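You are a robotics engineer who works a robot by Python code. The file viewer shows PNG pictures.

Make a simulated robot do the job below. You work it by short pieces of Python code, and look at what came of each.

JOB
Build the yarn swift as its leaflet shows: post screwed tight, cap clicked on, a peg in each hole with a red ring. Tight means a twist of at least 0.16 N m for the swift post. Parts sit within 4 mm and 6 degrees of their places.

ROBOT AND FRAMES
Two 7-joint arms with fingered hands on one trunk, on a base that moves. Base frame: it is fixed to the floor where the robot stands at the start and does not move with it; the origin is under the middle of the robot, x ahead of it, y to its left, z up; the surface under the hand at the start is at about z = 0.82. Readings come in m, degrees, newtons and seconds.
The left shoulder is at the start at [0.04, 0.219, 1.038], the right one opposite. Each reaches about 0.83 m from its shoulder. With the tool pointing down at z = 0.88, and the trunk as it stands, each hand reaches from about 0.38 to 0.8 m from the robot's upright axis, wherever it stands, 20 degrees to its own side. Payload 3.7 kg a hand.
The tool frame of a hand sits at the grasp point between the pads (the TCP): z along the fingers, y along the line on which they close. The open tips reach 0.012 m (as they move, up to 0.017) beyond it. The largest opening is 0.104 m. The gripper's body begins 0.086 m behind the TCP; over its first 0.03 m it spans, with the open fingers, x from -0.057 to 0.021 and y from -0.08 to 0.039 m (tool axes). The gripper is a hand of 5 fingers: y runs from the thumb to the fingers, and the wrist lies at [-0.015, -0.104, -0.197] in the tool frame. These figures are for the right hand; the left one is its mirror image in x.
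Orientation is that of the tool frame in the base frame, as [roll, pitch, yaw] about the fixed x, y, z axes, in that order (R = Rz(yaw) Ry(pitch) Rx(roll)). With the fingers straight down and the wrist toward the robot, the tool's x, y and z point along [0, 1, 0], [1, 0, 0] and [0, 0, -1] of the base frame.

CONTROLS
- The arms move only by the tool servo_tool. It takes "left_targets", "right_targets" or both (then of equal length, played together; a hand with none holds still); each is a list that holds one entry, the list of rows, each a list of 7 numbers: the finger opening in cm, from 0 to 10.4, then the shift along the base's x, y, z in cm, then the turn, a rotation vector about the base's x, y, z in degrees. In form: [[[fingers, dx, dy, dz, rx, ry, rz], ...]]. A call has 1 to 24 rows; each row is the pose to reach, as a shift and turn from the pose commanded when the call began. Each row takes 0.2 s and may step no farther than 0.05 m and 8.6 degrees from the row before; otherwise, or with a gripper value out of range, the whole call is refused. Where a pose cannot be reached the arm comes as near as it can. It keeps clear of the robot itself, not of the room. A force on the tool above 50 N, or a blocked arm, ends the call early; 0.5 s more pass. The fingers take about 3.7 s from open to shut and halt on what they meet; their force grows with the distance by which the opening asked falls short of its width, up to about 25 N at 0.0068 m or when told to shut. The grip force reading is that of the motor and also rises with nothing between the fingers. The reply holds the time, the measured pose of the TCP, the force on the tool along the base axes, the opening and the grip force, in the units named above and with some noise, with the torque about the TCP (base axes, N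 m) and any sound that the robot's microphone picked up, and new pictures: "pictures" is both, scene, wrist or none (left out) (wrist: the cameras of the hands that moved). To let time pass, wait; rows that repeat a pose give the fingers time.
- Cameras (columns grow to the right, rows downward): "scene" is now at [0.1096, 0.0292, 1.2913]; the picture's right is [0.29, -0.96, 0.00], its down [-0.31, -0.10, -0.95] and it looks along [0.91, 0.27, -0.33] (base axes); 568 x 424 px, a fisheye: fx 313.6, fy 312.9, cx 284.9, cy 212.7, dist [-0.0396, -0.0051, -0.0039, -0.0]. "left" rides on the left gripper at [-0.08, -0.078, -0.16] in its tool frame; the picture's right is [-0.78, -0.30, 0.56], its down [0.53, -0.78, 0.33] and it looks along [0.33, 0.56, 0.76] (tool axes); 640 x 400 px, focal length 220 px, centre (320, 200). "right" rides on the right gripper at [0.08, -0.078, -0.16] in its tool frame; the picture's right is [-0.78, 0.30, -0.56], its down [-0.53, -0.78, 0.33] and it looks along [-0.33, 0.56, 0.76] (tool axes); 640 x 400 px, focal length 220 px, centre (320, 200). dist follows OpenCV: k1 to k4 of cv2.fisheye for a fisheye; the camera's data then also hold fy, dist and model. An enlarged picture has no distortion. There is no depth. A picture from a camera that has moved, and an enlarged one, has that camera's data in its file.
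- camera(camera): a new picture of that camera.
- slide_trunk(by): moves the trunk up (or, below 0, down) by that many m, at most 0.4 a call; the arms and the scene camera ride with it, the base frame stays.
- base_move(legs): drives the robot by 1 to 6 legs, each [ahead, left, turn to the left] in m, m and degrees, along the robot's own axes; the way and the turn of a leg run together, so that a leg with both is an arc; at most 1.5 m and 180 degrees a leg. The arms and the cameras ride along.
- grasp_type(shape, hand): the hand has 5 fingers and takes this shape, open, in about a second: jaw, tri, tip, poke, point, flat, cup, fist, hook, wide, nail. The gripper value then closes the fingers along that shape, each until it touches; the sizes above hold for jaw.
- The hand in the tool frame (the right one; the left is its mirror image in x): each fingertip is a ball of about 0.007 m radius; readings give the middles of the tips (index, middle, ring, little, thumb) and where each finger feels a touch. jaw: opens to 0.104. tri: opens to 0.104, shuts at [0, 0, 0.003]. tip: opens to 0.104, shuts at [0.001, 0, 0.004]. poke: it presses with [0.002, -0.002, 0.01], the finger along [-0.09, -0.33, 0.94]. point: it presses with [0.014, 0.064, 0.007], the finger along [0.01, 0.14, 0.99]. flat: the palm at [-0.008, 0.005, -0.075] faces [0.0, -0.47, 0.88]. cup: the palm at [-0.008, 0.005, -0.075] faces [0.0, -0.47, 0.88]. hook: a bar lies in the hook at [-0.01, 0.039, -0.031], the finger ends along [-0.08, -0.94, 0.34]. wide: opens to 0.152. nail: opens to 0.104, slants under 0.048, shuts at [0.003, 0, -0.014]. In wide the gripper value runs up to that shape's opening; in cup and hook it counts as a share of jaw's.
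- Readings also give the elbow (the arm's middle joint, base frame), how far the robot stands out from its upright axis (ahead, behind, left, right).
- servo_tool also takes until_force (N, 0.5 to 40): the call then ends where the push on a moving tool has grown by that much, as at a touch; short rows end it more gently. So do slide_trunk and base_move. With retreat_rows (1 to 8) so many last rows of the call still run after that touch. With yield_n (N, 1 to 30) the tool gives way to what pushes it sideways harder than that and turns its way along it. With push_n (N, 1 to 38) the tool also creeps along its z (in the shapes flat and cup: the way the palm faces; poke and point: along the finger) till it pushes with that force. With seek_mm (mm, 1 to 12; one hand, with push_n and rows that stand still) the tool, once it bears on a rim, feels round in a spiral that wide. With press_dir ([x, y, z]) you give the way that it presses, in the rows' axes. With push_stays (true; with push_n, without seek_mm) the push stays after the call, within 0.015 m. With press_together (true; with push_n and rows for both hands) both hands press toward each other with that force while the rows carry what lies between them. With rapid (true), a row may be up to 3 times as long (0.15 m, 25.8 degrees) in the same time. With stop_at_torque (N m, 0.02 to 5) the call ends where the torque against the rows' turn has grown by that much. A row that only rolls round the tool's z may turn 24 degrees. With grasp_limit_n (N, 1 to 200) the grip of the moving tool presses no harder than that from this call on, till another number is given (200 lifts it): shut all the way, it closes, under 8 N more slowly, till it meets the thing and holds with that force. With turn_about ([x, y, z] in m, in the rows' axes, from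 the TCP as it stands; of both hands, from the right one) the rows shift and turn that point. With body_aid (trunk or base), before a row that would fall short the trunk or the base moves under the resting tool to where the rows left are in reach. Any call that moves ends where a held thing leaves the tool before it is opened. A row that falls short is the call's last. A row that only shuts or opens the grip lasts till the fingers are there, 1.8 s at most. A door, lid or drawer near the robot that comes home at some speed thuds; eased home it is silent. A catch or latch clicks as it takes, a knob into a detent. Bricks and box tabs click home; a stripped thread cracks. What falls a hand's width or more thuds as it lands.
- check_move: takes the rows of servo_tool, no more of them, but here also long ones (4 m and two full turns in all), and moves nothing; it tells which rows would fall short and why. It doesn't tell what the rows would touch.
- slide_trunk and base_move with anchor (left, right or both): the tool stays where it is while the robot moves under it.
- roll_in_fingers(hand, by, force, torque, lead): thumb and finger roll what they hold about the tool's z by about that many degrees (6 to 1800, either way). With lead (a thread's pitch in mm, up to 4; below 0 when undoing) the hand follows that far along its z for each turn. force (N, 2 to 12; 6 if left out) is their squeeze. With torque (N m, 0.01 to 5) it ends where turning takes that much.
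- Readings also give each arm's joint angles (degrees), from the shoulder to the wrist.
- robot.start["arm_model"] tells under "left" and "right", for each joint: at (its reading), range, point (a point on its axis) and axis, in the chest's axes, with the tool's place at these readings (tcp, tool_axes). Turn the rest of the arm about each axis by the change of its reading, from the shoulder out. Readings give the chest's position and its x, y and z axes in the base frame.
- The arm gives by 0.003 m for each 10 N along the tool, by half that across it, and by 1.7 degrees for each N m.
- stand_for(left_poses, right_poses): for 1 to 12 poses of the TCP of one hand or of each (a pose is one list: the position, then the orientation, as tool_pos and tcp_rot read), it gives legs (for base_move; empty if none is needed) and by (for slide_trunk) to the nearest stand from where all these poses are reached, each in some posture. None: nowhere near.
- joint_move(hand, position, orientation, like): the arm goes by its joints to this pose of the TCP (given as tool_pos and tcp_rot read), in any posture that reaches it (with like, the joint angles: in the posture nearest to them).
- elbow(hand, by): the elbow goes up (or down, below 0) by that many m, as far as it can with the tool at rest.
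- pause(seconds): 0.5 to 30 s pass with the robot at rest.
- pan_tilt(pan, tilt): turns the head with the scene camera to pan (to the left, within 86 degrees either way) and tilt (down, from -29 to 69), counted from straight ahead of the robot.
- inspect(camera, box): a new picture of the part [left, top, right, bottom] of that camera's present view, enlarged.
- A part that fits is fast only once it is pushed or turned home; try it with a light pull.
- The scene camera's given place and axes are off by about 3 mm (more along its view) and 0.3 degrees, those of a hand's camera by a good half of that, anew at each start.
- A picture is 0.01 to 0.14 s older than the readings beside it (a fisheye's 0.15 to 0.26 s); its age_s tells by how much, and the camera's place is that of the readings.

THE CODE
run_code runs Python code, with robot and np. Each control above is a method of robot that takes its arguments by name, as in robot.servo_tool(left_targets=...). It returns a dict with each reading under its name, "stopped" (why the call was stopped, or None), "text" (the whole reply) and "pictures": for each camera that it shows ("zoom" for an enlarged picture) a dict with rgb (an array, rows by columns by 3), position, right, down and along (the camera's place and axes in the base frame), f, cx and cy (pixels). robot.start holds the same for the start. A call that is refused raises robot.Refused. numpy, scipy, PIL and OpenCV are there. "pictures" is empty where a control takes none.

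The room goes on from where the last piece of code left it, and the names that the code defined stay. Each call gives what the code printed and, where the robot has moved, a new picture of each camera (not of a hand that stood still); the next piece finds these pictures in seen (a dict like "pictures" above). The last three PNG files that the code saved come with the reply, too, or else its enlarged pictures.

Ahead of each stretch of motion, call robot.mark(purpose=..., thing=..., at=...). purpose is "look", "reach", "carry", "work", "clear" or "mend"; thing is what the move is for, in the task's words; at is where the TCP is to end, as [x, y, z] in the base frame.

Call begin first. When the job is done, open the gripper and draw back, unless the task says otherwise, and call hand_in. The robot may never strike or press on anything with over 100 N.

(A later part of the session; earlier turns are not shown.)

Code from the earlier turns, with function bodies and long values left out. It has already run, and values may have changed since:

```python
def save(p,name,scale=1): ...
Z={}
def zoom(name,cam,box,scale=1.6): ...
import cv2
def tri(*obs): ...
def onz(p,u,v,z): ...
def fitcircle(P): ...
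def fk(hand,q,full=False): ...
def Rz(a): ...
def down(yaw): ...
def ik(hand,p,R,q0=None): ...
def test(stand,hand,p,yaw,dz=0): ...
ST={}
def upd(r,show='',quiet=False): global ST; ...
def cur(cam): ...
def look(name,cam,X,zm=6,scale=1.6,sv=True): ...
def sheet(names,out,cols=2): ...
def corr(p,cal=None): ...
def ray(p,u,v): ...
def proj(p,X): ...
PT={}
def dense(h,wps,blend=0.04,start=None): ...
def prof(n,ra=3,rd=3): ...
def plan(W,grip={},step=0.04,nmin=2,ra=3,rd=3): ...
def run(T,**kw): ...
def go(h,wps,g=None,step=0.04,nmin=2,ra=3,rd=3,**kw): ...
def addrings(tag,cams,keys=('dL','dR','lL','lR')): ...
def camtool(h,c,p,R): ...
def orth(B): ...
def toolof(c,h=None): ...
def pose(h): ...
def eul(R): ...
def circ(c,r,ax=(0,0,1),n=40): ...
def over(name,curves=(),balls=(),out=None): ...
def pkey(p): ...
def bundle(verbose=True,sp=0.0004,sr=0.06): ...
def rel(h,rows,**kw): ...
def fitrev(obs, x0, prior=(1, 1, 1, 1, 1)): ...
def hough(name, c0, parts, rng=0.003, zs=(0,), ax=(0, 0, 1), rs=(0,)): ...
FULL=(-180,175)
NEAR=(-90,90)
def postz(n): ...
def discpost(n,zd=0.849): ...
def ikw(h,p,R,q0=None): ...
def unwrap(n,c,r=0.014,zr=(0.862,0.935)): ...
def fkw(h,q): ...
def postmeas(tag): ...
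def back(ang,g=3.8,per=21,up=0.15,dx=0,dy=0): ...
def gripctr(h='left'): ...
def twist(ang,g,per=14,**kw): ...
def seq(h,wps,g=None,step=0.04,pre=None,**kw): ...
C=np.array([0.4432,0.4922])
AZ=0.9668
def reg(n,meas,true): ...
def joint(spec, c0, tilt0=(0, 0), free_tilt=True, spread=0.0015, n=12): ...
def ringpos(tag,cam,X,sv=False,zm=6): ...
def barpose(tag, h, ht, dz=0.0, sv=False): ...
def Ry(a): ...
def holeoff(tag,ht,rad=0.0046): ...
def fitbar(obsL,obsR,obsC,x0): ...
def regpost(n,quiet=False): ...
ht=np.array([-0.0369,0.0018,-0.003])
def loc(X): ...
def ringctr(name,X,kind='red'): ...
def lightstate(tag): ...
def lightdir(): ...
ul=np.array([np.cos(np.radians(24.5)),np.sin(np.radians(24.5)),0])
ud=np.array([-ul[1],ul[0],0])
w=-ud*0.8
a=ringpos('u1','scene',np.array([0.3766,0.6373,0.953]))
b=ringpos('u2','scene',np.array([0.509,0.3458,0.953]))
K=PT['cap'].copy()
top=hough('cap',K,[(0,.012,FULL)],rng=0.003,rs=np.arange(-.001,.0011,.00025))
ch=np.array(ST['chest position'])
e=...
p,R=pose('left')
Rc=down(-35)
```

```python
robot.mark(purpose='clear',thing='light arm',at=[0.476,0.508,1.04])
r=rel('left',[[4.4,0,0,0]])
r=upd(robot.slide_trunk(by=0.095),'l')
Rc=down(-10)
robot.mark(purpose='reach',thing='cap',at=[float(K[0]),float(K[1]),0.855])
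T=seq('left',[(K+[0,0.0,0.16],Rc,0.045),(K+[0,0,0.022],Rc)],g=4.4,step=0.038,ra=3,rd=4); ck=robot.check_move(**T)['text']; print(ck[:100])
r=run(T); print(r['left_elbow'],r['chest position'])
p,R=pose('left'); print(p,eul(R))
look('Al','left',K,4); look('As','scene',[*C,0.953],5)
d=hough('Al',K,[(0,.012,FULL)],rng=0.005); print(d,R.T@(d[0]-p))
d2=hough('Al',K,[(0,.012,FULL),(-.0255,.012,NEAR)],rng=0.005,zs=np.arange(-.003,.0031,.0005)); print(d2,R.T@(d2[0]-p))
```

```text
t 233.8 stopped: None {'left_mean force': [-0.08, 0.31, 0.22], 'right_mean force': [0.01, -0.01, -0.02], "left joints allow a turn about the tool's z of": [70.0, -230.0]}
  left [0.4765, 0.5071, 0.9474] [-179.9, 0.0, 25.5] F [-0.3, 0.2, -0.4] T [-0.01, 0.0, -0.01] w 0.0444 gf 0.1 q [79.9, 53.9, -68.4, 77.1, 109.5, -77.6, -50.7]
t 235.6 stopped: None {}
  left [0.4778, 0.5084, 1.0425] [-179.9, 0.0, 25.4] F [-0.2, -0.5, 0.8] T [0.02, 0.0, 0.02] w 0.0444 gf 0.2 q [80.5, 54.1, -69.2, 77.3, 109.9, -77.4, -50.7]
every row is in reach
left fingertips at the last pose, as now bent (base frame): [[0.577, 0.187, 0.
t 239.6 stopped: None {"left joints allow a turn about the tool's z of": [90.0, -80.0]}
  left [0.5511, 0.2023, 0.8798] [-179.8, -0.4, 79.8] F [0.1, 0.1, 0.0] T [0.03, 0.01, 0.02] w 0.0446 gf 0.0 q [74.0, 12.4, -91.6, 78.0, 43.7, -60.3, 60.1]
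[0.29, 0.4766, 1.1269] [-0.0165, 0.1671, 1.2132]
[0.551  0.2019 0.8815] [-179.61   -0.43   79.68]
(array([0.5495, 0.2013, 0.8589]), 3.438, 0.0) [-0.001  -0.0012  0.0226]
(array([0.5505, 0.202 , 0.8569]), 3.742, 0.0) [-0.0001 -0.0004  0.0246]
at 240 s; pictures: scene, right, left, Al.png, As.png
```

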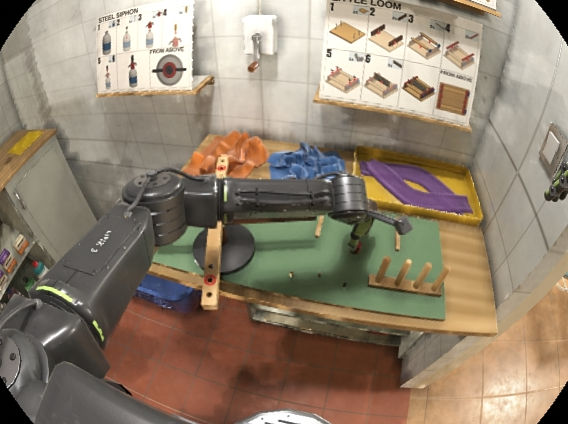

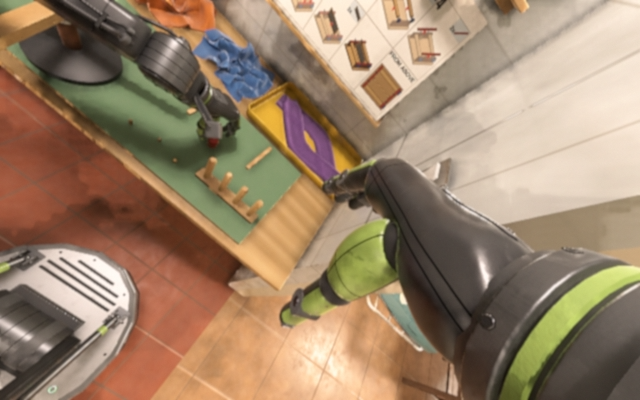

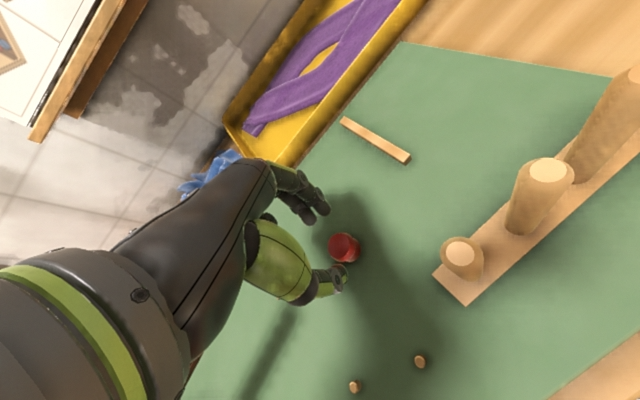

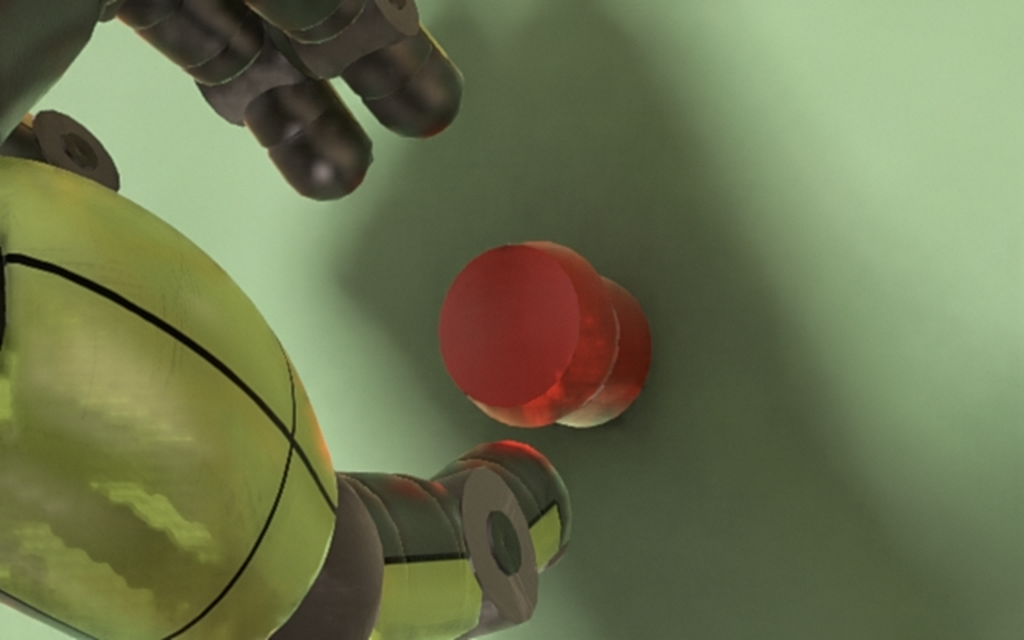

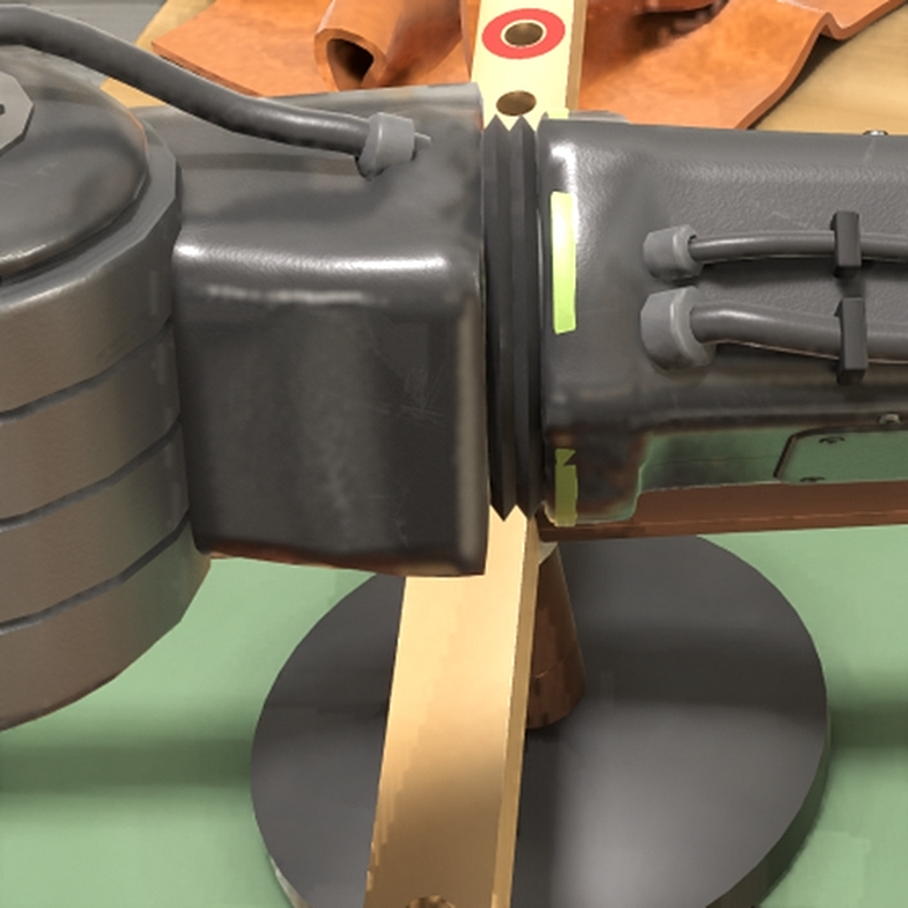

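```python
e=R@[-0.0007,-0.0015,0]*100
r=rel('left',[[3.8,e[0]*.6,e[1]*.6,-0.7,-.1,.1],[3.8,e[0],e[1],-1.8,-.3,.2],[3.8,e[0],e[1],-2.7,-.4,.2],[3.8,e[0],e[1],-3.1,-.4,.2],[0,e[0],e[1],-3.1,-.4,.2],[0,e[0],e[1],-3.1,-.4,.2]],grasp_limit_n=16); print(r['left_fingertips'])
p,R=pose('left'); print(p,eul(R))
look('Al','left',K,4); look('As','scene',K,6)
d=hough('Al',K,[(0,.012,FULL)],rng=0.005); print(d,R.T@(d[0]-p))
```

```text
t 242.3 stopped: None {'left_mean force': [-0.49, -0.29, -0.03], 'left_touch': [[-0.0066, 0.0118, 0.0029], [0.0069, 0.0125, 0.0021], None, None, [0.0001, -0.012, 0.0007]], 'right_mean force': [-0.09, 0.01, -0.13], "left joints allow a turn about the tool's z of": [80.0, -80.0]}
  left [0.5482, 0.2022, 0.8514] [180.0, -0.1, 79.8] F [0.4, -0.5, -0.2] T [0.0, 0.02, 0.0] w 0.0186 gf 16.5 q [70.8, 11.7, -92.3, 75.8, 40.7, -57.6, 61.0]
[[-0.0102, 0.0148, 0.0034], [0.0102, 0.016, 0.0042], [0.024, -0.0068, -0.062], [0.0363, -0.0081, -0.0679], [-0.0007, -0.0173, 0.0019]]
[0.5483 0.2019 0.8512] [-179.89   -0.05   79.74]
(array([0.5496, 0.2029, 0.8589]), 3.098, 0.0) [ 0.0012  0.0011 -0.0077]
at 242 s; pictures: scene, left, Al.png, As.png
```

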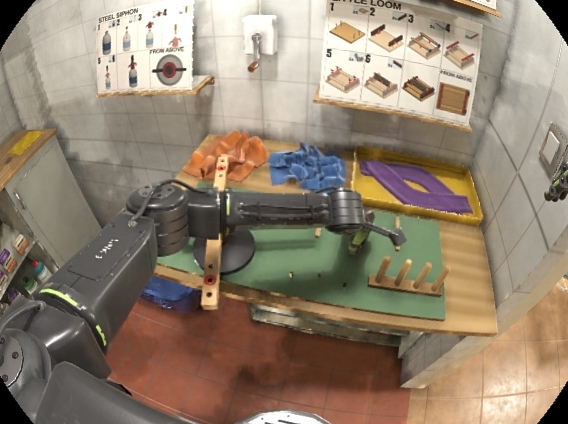

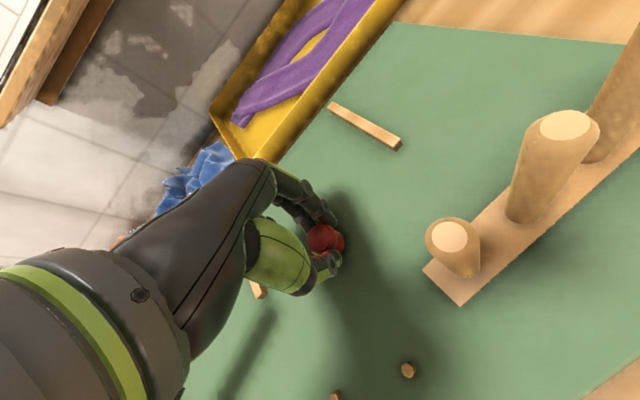

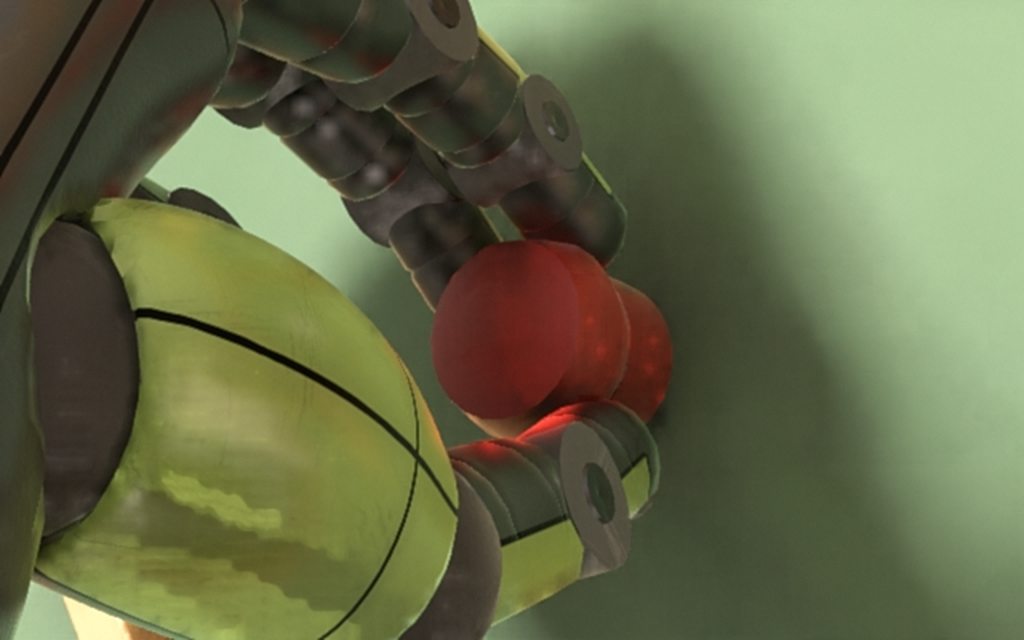

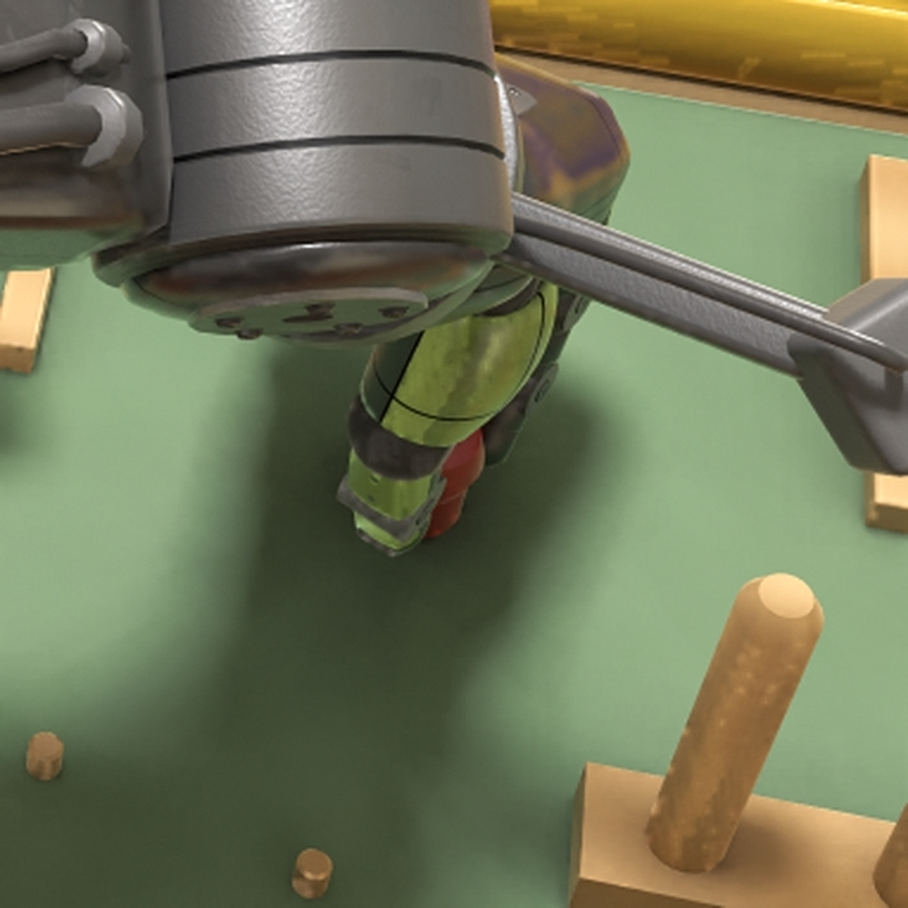

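```python
Rs=down(-55); kt=np.array([0.0008,0.001,0.018]); tg=np.r_[C,AZ+0.016]-Rs@kt
robot.mark(purpose='carry',thing='cap',at=[float(C[0]),float(C[1]),0.972])
r=go('left',[(p+[0,0,0.165],None,0.05),(tg+[0.005,-0.02,0.02],Rs,0.03),(tg,Rs)],step=0.036,ra=4,rd=5)
p,R=pose('left'); print(tg,p,eul(R))
look('Rl','left',[*C,AZ+.005],3.5); look('Rs','scene',[*C,AZ-0.005],6)
```

```text
t 247.0 stopped: None {'left_touch': [[-0.0055, 0.011, 0.0014], [0.0078, 0.0125, 0.0015], None, None, [0.0011, -0.012, 0.0015]], "left joints allow a turn about the tool's z of": [140.0, -190.0]}
  left [0.4425, 0.4913, 1.0017] [-179.7, 0.1, 34.9] F [0.4, 0.4, 0.4] T [0.0, -0.03, 0.01] w 0.0188 gf 15.9 q [75.9, 62.6, -73.0, 93.9, 104.7, -64.0, -36.2]
[0.442  0.4926 1.0008] [0.442  0.4927 1.0007] [-179.7     0.14   34.81]
at 247 s; pictures: scene, left, Rl.png, Rs.png
```

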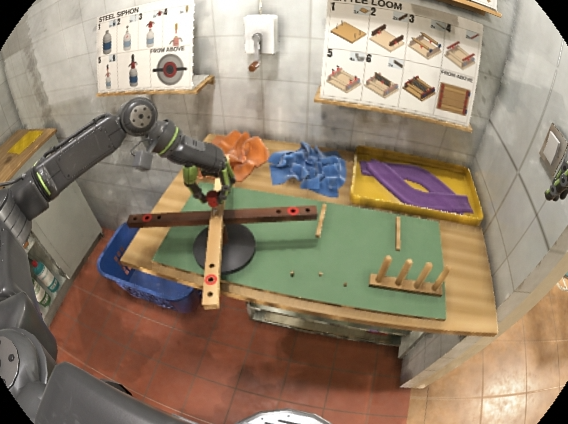

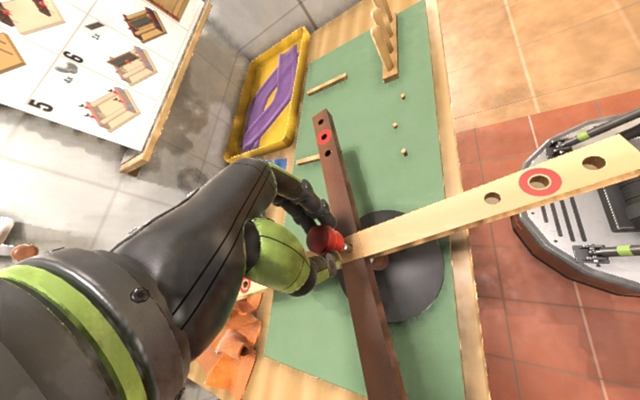

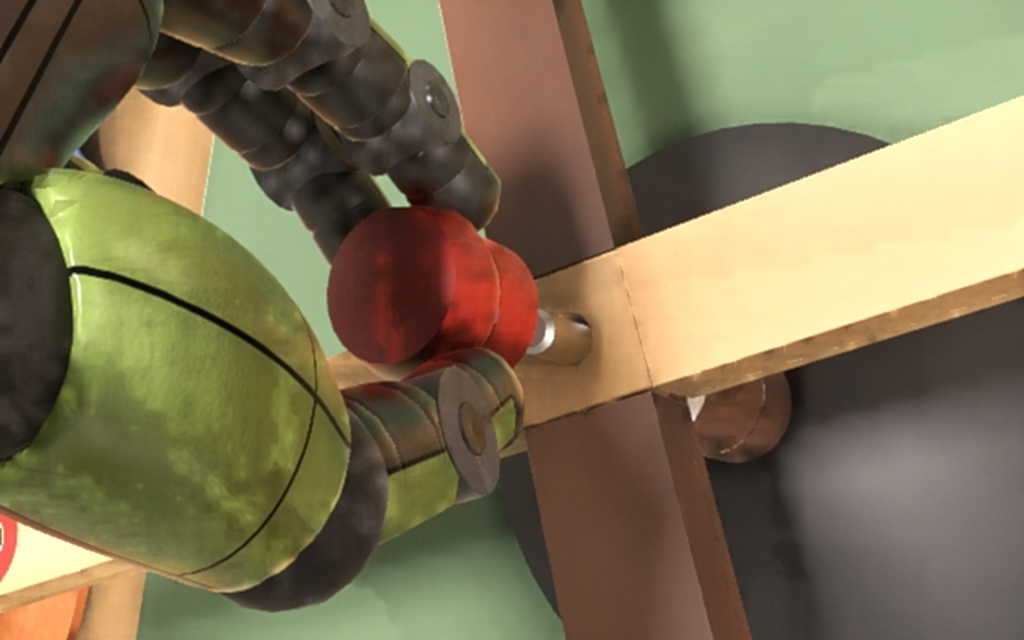

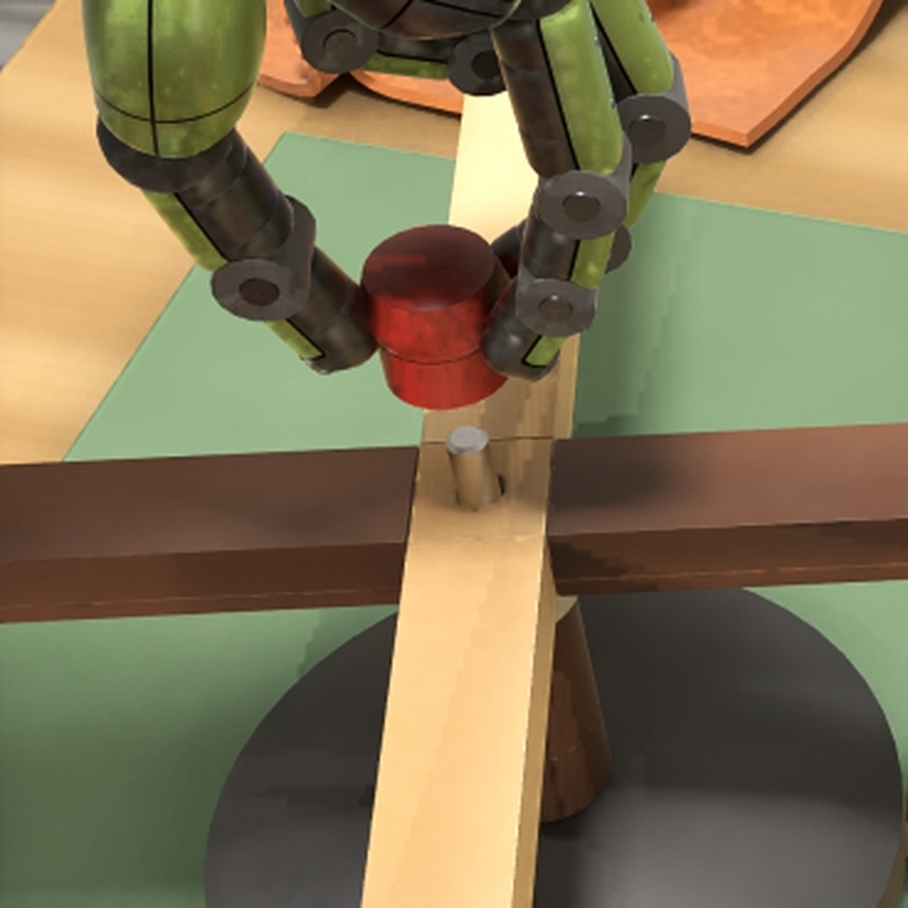

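```python
a=hough('Rs',onz('Rs',467,437,AZ),[(0,.003,FULL),(-.001,.004,NEAR)],rng=0.001); print(a,hough('Rs',[*C,0.8485],[(0,.075,FULL)],rng=0.004)); reg('Rs',a[0],C)
a=hough('Rl',onz('Rl',531,331,AZ),[(0,.003,NEAR),(-.001,.004,NEAR),(-.0138,.004,NEAR)],rng=0.0015); print(a); reg('Rl',a[0],C)
for H in (.025,.026):
    KP=[(H,.012,FULL),(0,.012,NEAR)]
    c,t,s=joint({'Rl':KP,'Rs':KP},tri(('Rl',391,285),('Rs',429,265))[0]-[0,0,H],spread=0.001); print(H,c,np.degrees(t),s)
ax=np.r_[t,1]
for n in ('Rl','Rs'): over(n,[circ(c,.012,ax),circ(c+H*ax,.012,ax),circ([*C,AZ],.003),circ([*C,.953],.004)])
pr,Rr=toolof(Z['Rl']); kt=Rr.T@(c-pr); ka=Rr.T@ax; print(kt,ka)
RG={}
for k,ang in (('near',204.4),('far',24.4),('left',114.4),('right',-65.6)):
    g=np.r_[C+0.16*np.array([np.cos(np.radians(ang)),np.sin(np.radians(ang))]),0.953]
    RG[k]=g; print(k,g,ringpos('u1','scene',g),ringpos('u2','left',g,zm=4))
```

```text
(array([0.4433, 0.4924, 0.9668]), 4.069, 0.0) (array([0.4434, 0.4923, 0.8485]), 2.152, 0.0)
(array([0.4421, 0.4925, 0.9668]), 4.76, 0.0)
0.025 [0.444  0.4926 0.9847] [ 0.9053 -0.0728] 8.91
0.026 [0.4443 0.4924 0.9835] [0.1009 0.4978] 7.89
[0.0011 0.0008 0.0171] [ 0.0039 -0.0113 -1.    ]
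near [0.2975 0.4261 0.953 ] [0.2978 0.4231 0.953 ] [0.2969 0.4238 0.953 ]
far [0.5889 0.5583 0.953 ] None None
u2 out of view 397.5947765547109 473.6825380927358
left [0.3771 0.6379 0.953 ] [0.3762 0.6372 0.953 ] None
right [0.5093 0.3465 0.953 ] [0.5096 0.3455 0.953 ] [0.5078 0.3465 0.953 ]
at 247 s; pictures: Rl.png, Rs.png
```

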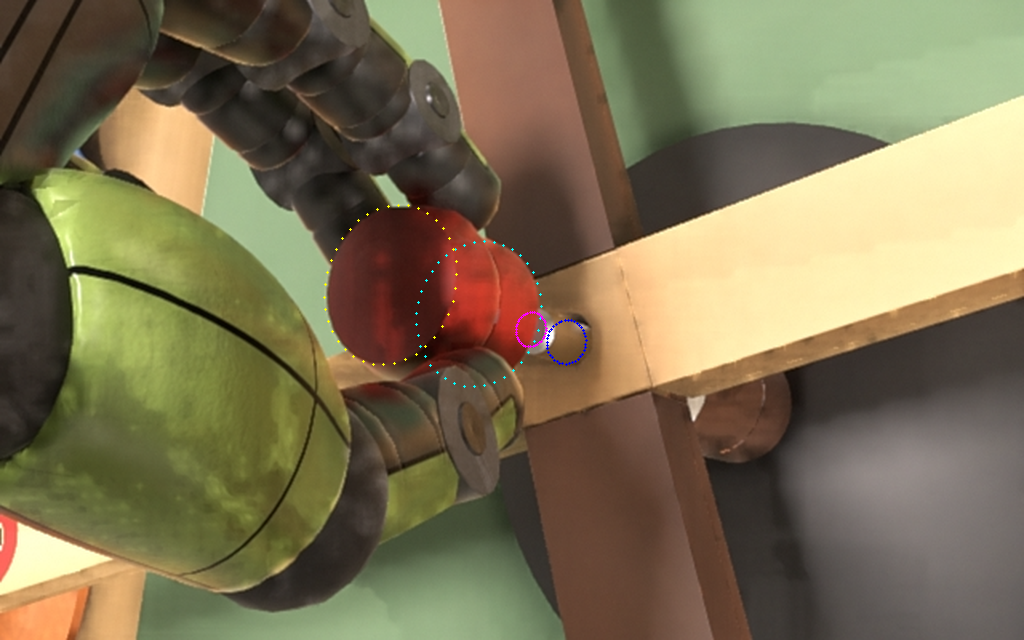

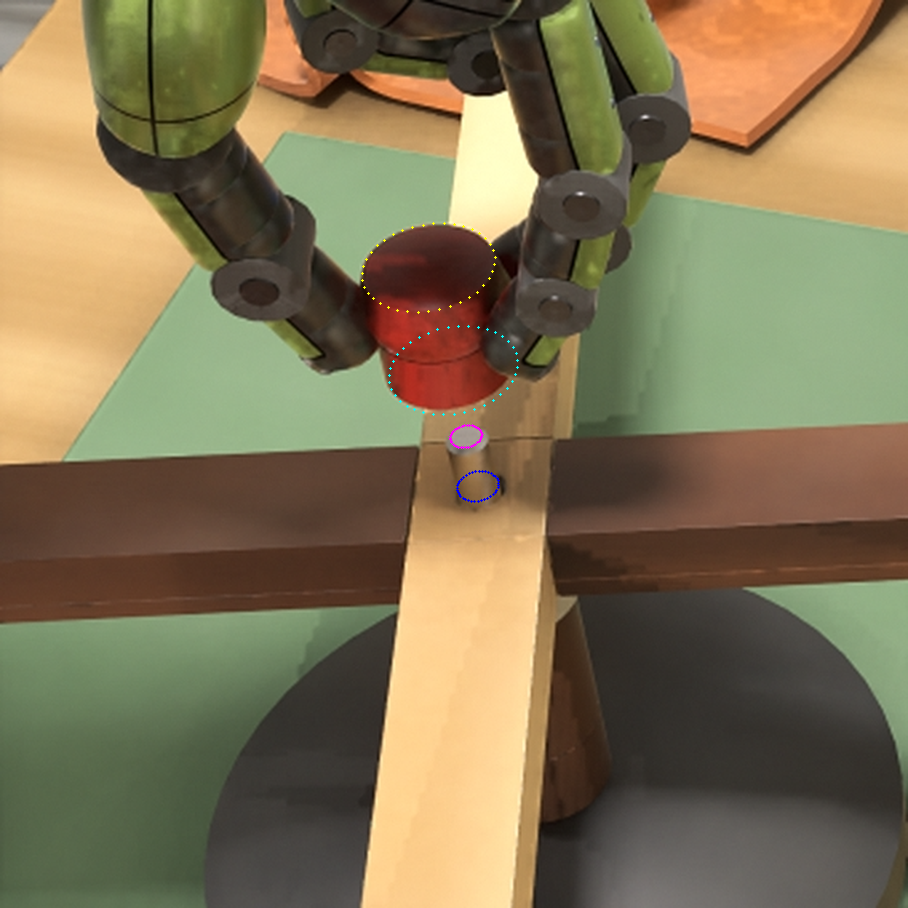

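```python
def rect(n,c,half,res=0.0001):
    q=corr(Z[n]); B=np.array([q['right'],q['down'],q['along']]); g=np.arange(-half,half+1e-9,res)
    X=np.stack(np.broadcast_arrays(c[0]+g[None],c[1]+g[:,None],c[2]),-1); d=(X-q['position'])@B.T
    return cv2.remap(q['rgb'],(q['cx']+q['f']*d[...,0]/d[...,2]).astype(np.float32),(q['cy']+q['f']*d[...,1]/d[...,2]).astype(np.float32),cv2.INTER_LINEAR)
def planeshift(nA,nB,c,half=0.01):
    m=cv2.matchTemplate(rect(nB,c,half+0.003),rect(nA,c,half),cv2.TM_CCOEFF_NORMED); j,i=np.unravel_index(m.argmax(),m.shape)
    return np.array([i-30,j-30])*0.0001,m.max()
kt=Rr.T@(np.array([0.444,0.4926,0.9847])-pr)
r=rel('left',[[0,-.03,-.02,-.5],[0,-.06,-.03,-1.1,0,-.3],[0,-.07,-.03,-1.45,0,-.4]])
look('Sl','left',[*C,AZ],3.5); look('Ss','scene',[*C,AZ-0.005],6)
for n,m in (('Rl','Sl'),('Rs','Ss')):
    sh=[planeshift(n,m,np.r_[C,0.953]-ul*0.016+ud*0.015*s,0.007) for s in (1,-1)]; print(sh)
    reg(m,(sh[0][0]+sh[1][0])/2,[0,0])
pr,Rr=toolof(Z['Sl']); g=pr+Rr@kt; KP=[(.025,.012,FULL),(0,.012,NEAR)]
c,t,s=joint({'Sl':KP,'Ss':KP},g,spread=0.0007); print(g,c,np.degrees(t),s)
e=C-(g+c)[:2]/2; print(e)
if np.linalg.norm(e)<0.002:
    r=rel('left',[[0,e[0]*90,e[1]*90,-z] for z in (0.05,0.2,0.4,0.6,0.8,1.0,1.2,1.4,1.6,1.8)],until_force=4)
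    look('Tl','left',[*C,AZ],3.5); look('Ts','scene',[*C,AZ-0.005],6)
```

```text
t 247.8 stopped: None {'left_touch': [[-0.0062, 0.0106, 0.0018], [0.008, 0.0123, 0.0017], None, None, [0.0005, -0.0121, 0.0018]], "left joints allow a turn about the tool's z of": [140.0, -190.0]}
  left [0.4408, 0.4907, 0.9863] [179.6, -0.1, 35.4] F [-0.9, -0.7, -0.7] T [0.02, 0.02, -0.01] w 0.0188 gf 16.4 q [74.7, 63.2, -74.9, 94.5, 104.5, -60.6, -36.9]
[(array([-0.0013, -0.0002]), np.float32(0.9379743)), (array([-0.0026, -0.001 ]), np.float32(0.98145515))]
[(array([0.    , 0.0004]), np.float32(0.99223924)), (array([-0.0007,  0.    ]), np.float32(0.983215))]
[0.4444 0.4917 0.9701] [0.444  0.4917 0.9703] [0.821  0.3933] 8.24
[-0.001   0.0005]
t 250.7 stopped: None {'left_touch': [[-0.0062, 0.009, 0.003], [0.0065, 0.0109, 0.0025], None, None, [0.0011, -0.0105, 0.0009]], "left joints allow a turn about the tool's z of": [140.0, -190.0]}
  left [0.4405, 0.4906, 0.9685] [179.6, -0.1, 35.3] F [1.1, -0.6, 0.7] T [-0.02, -0.05, -0.02] w 0.017 gf 12.1 q [72.5, 63.3, -75.1, 94.4, 104.0, -58.5, -38.1]
at 251 s; pictures: scene, left, Ss.png, Tl.png, Ts.png
```

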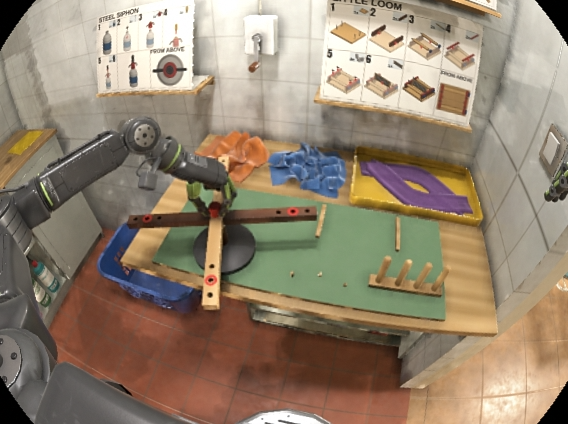

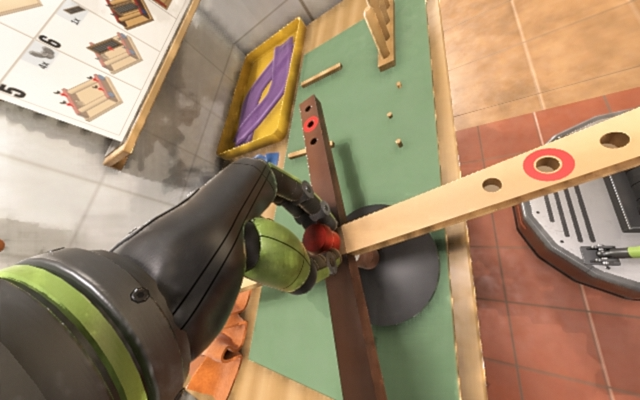

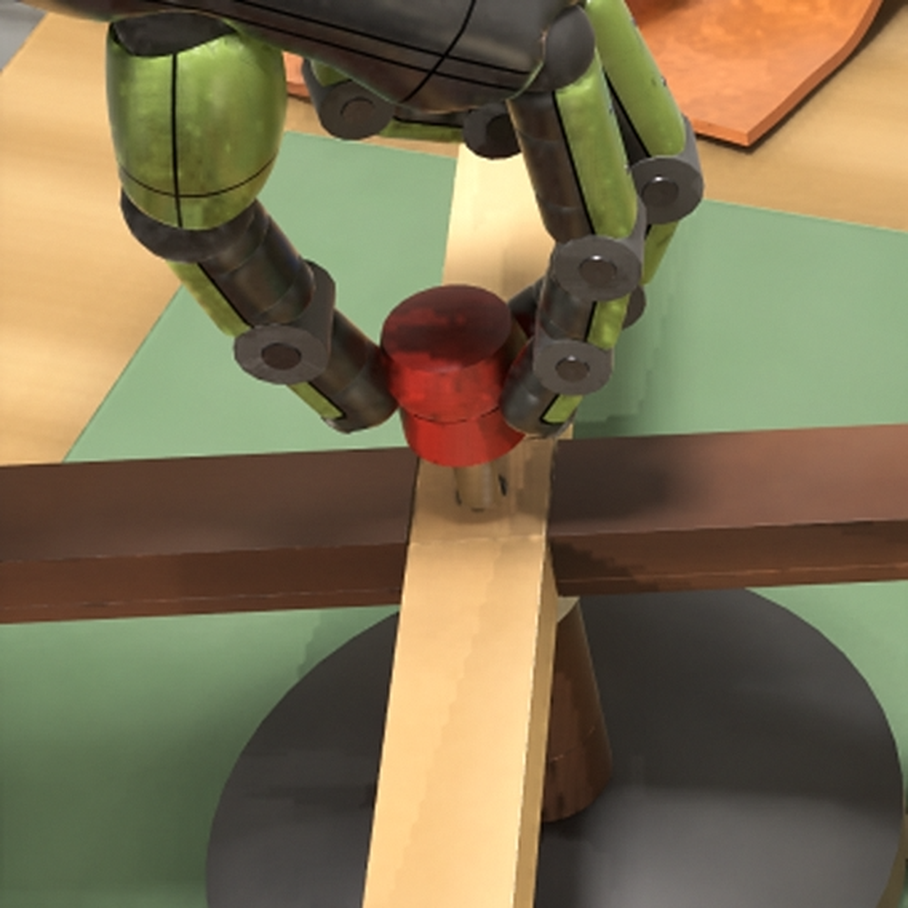

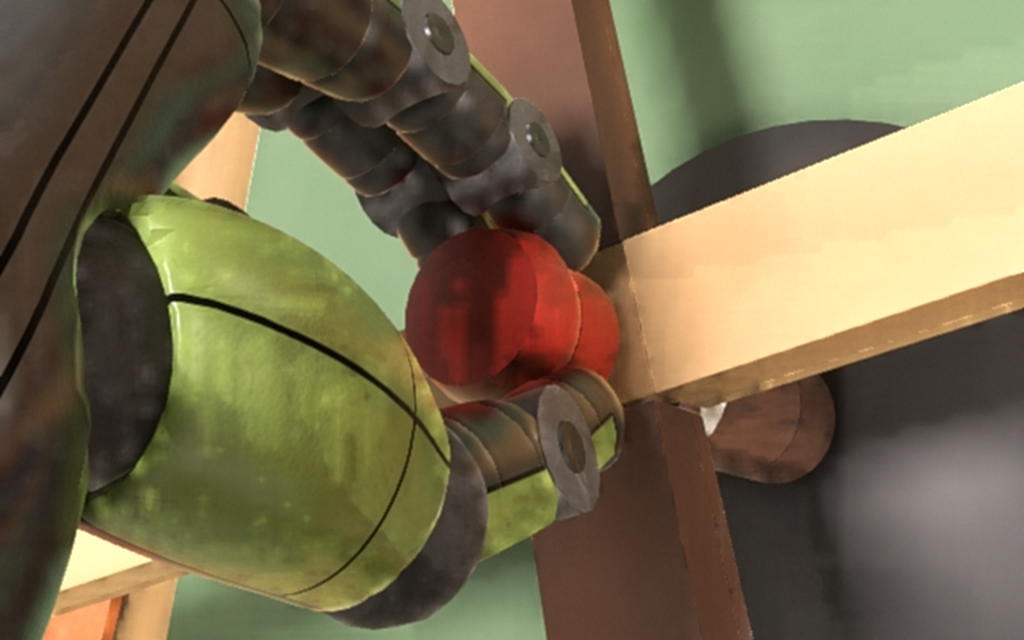

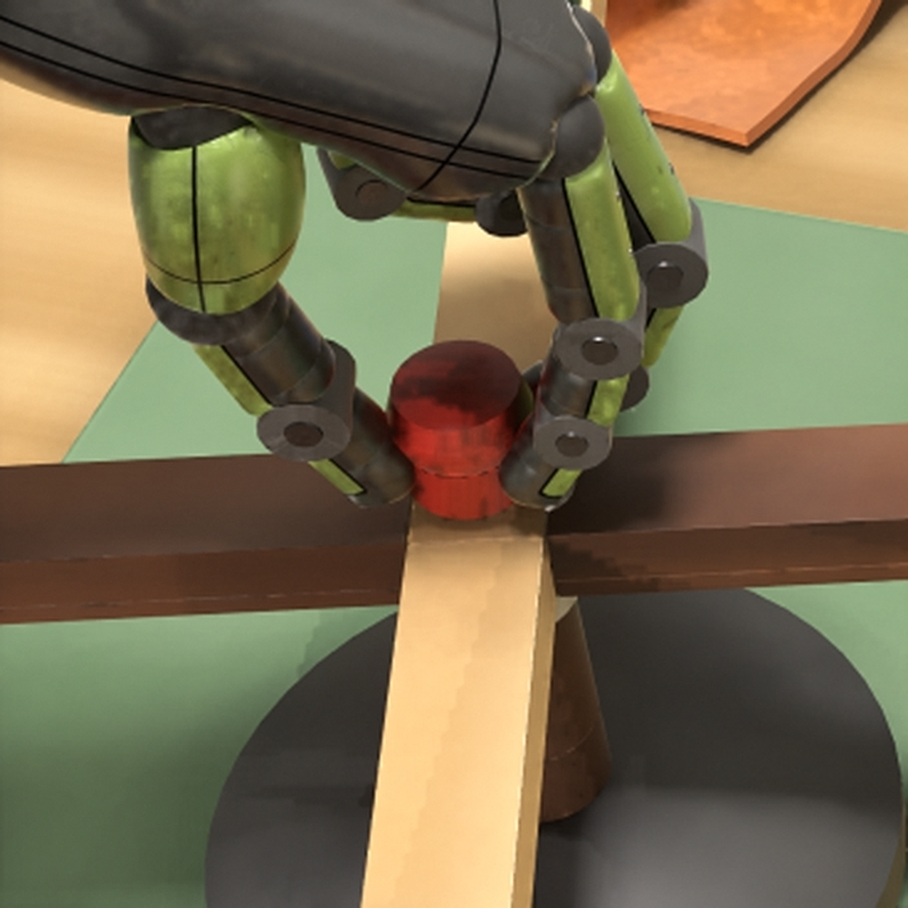

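```python
def capz(n): return hough(n,[*C,0.980],[(0,.012,FULL),(-.025,.012,NEAR)],rng=0.0002,zs=np.arange(-.005,.0061,.00025))
print(capz('Ts'))
robot.mark(purpose='work',thing='cap',at=[0.441,0.491,0.965])
r=rel('left',[[0,0,0,0]]+[[0,0,0,-z] for z in np.arange(0.1,1.01,0.1)],until_force=16,grasp_limit_n=25)
print([l for l in r['text'].split('\n') if not l.startswith(('left','right','chest','trunk','robot','stands','head'))])
look('Ts','scene',[*C,AZ-0.005],6); print(capz('Ts'))
```

```text
(array([0.4435, 0.4924, 0.981 ]), 3.971, 0.0)
t 253.0 stopped: None {'left_touch': [[-0.0079, 0.0082, 0.003], [0.0078, 0.0109, 0.0022], None, None, [0.0016, -0.0103, 0.0015]], "left joints allow a turn about the tool's z of": [140.0, -190.0], 'heard': 'snap'}
  left [0.4409, 0.4909, 0.9651] [179.3, -0.3, 35.4] F [-0.1, 0.2, 13.2] T [-0.08, -0.03, 0.0] w 0.0152 gf 24.7 q [71.8, 63.0, -74.9, 93.9, 104.1, -57.9, -38.6]
['time_s: 253.0', 'heard: snap']
(array([0.4435, 0.492 , 0.9795]), 4.11, 0.0)
at 253 s; pictures: scene, Ts.png
```

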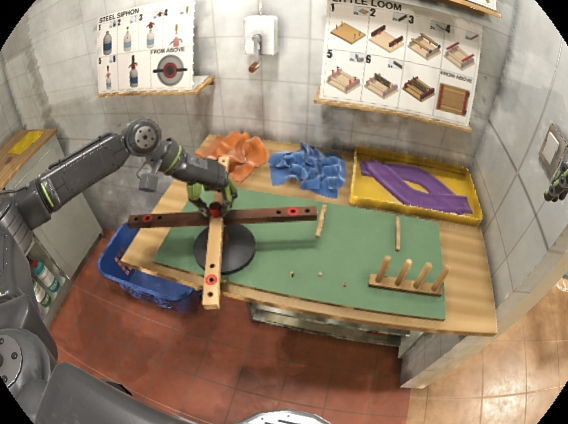

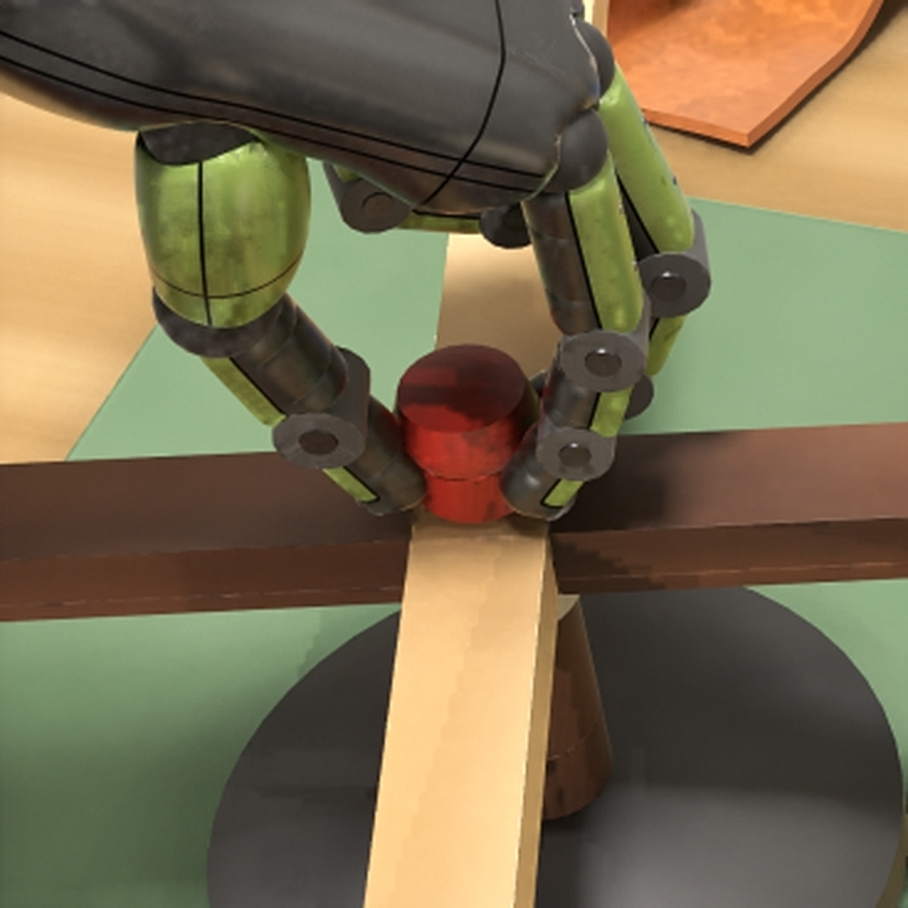

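```python
r=rel('left',[[0,0,0,z] for z in (0.2,0.4,0.55,0.65,0.65,0.65)])
if r['left_mean force'][2]>-1.5:
    r=rel('left',[[0,0,0,z] for z in (0.05,0.1,0.15,0.15,0.15)],until_force=3)
look('Ts','scene',[*C,AZ-0.005],6); print(capz('Ts'))
```

```text
t 254.3 stopped: None {'left_mean force': [-0.86, -1.24, 3.36], 'left_touch': [[-0.0078, 0.0076, 0.0033], [0.0082, 0.0119, 0.0027], None, None, [0.0003, -0.0101, 0.001]], 'right_mean force': [-0.16, 0.68, 0.14], "left joints allow a turn about the tool's z of": [140.0, -190.0]}
  left [0.4403, 0.4912, 0.9655] [179.6, 0.1, 35.3] F [-0.7, -2.4, 1.9] T [-0.07, -0.03, 0.0] w 0.0151 gf 25.4 q [72.0, 62.9, -74.8, 93.7, 104.1, -58.6, -38.5]
t 255.8 stopped: stopped in row 5 (left hand): the force on the tool changed by as much as was asked; the commanded pose now lies on the row's line, as far along as the tool got {'left_mean force': [-1.53, -3.13, 0.92], 'left_touch': [[-0.0073, 0.0081, 0.0031], [0.0082, 0.0107, 0.0035], None, None, [-0.0003, -0.0112, 0.0011]], 'right_mean force': [-0.42, 0.19, 0.61], "left joints allow a turn about the tool's z of": [140.0, -190.0], 'stopped in row 5 (left hand)': "the force on the tool changed by as much as was asked; the commanded pose now lies on the row's line, as far along as the tool got"}
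  left [0.4402, 0.4913, 0.9658] [179.3, 0.1, 35.2] F [0.9, -2.4, -1.0] T [-0.09, -0.08, -0.02] w 0.015 gf 25.4 q [71.9, 63.1, -74.7, 93.9, 104.3, -58.6, -38.7]
(array([0.4436, 0.4923, 0.9798]), 4.163, 0.0)
at 256 s; pictures: scene, Ts.png
```

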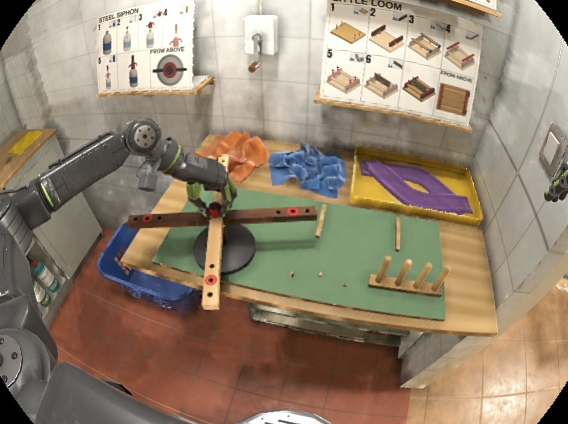

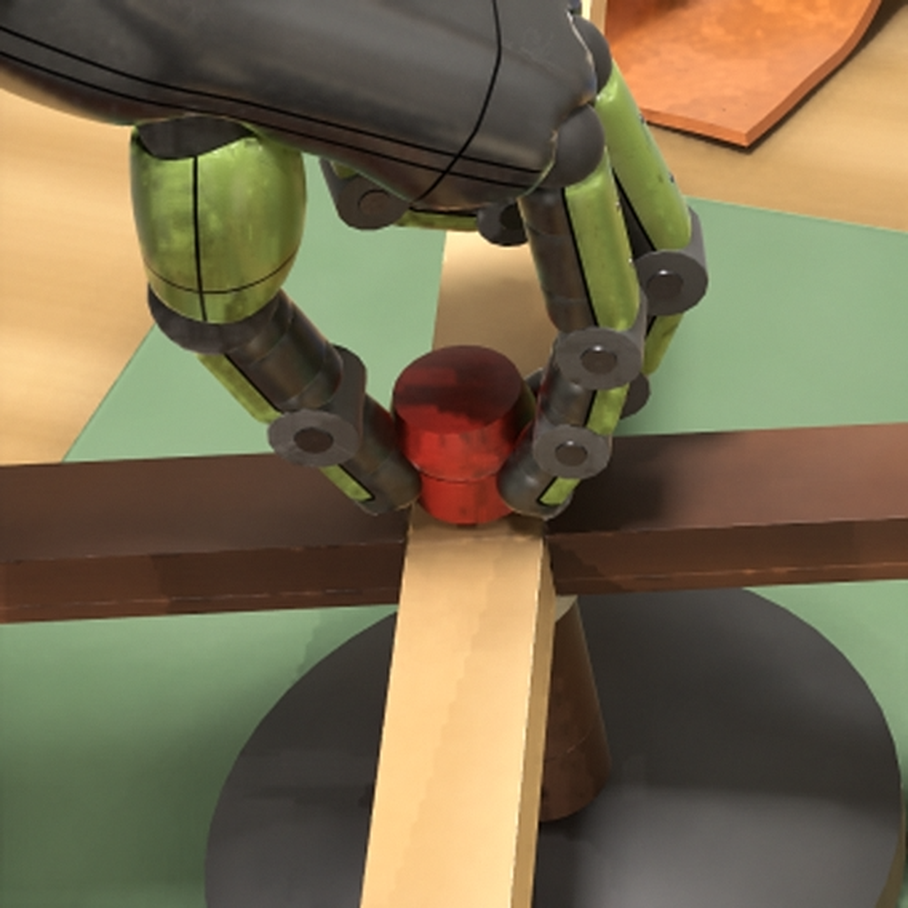

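```python
r=rel('left',[[0,0,-.04,z] for z in (0.08,0.16,0.22,0.22,0.22,0.22)],until_force=4)
look('Ts','scene',[*C,AZ-0.005],6,sv=False); print(capz('Ts')); save(Z['Ts'],'Ts.png')
```

```text
t 257.2 stopped: None {'left_mean force': [-1.13, -2.05, -2.62], 'left_touch': [[-0.0061, 0.0079, 0.0025], [0.0072, 0.0112, 0.0031], None, None, [-0.0004, -0.0109, -0.0001]], 'right_mean force': [0.18, -0.18, -0.25], "left joints allow a turn about the tool's z of": [140.0, -190.0]}
  left [0.4404, 0.4913, 0.966] [179.4, 0.2, 35.2] F [-1.3, -1.9, -2.6] T [-0.1, -0.04, 0.0] w 0.0146 gf 24.5 q [71.9, 63.0, -74.7, 93.8, 104.3, -58.7, -38.6]
(array([0.4435, 0.4926, 0.9798]), 4.119, 0.0)
at 257 s; pictures: scene, Ts.png
```

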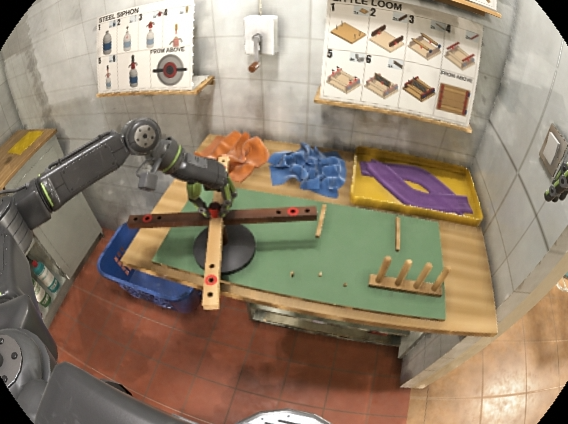

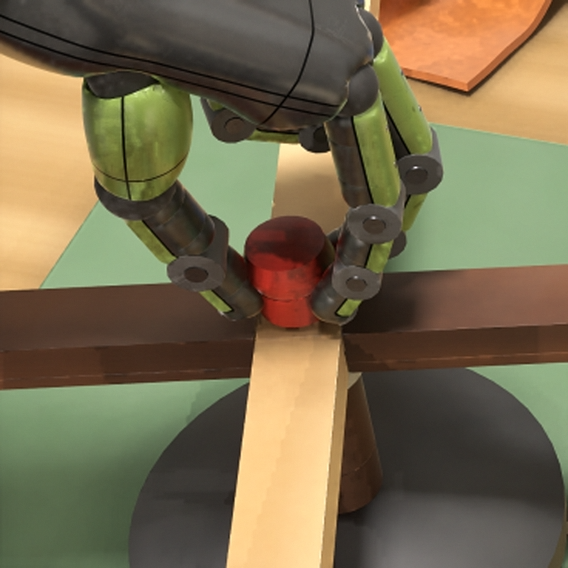

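```python
def pegtop(n,X,rng=0.004): return hough(n,X,[(0,.005,FULL)],rng=rng)
look('pg','scene',(PT['peg2']+PT['peg3'])/2,4,sv=False)
for k in ('peg1','peg2','peg3','peg4'): print(k,PT[k],hough('pg',PT[k],[(0,.005,FULL)],rng=0.004,rs=(-.0005,0,.0005)))
G=PT['peg1'].copy(); Rg=down(-20); p,R=pose('left')
robot.mark(purpose='reach',thing='peg',at=[float(G[0]),float(G[1]),0.896])
T=seq('left',[(p+[0,0,0.06],None,0.02),(G+[0,0.0,0.095],Rg,0.04),(G+[0,0,0.016],Rg)],g=lambda t:4.4 if t<0.3 else 3.2,step=0.04,pre=4.4,ra=3,rd=4)
r=run(T); print(r['left_elbow'],r['left_fingertips'])
p,R=pose('left'); print(p,eul(R))
look('Al','left',G-[0,0,0.03],3.5); d=pegtop('Al',G); print(d,R.T@(d[0]-p))
```

```text
peg1 [0.476  0.1306 0.9307] (array([0.4765, 0.1302, 0.9307]), 5.65, 0.0)
peg2 [0.4814 0.0858 0.9312] (array([0.4819, 0.0855, 0.9312]), 5.707, 0.0)
peg3 [0.4869 0.0412 0.9311] (array([0.4876, 0.0406, 0.9311]), 4.841, 0.0)
peg4 [ 0.4921 -0.0031  0.9314] (array([ 0.493 , -0.004 ,  0.9314]), 3.989, 0.0)
t 262.4 stopped: None {"left joints allow a turn about the tool's z of": [120.0, -90.0]}
  left [0.4763, 0.1296, 0.9488] [-179.8, -0.1, 69.8] F [-0.6, 0.0, 0.6] T [0.01, 0.01, 0.01] w 0.0304 gf 0.0 q [79.2, 9.7, -89.4, 93.6, 47.0, -70.3, 62.5]
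[0.2965, 0.4603, 1.1539] [[-0.008, 0.0235, 0.004], [0.0093, 0.0235, 0.0041], [0.0256, -0.0077, -0.0549], [0.0357, -0.0079, -0.0619], [0.0003, -0.0229, 0.0038]]
[0.4784 0.1305 0.9487] [-179.73   -0.09   69.8 ]
(array([0.476 , 0.1317, 0.9307]), 4.67, 0.0) [ 0.0002 -0.0026  0.018 ]
at 262 s; pictures: scene, left, Al.png
```

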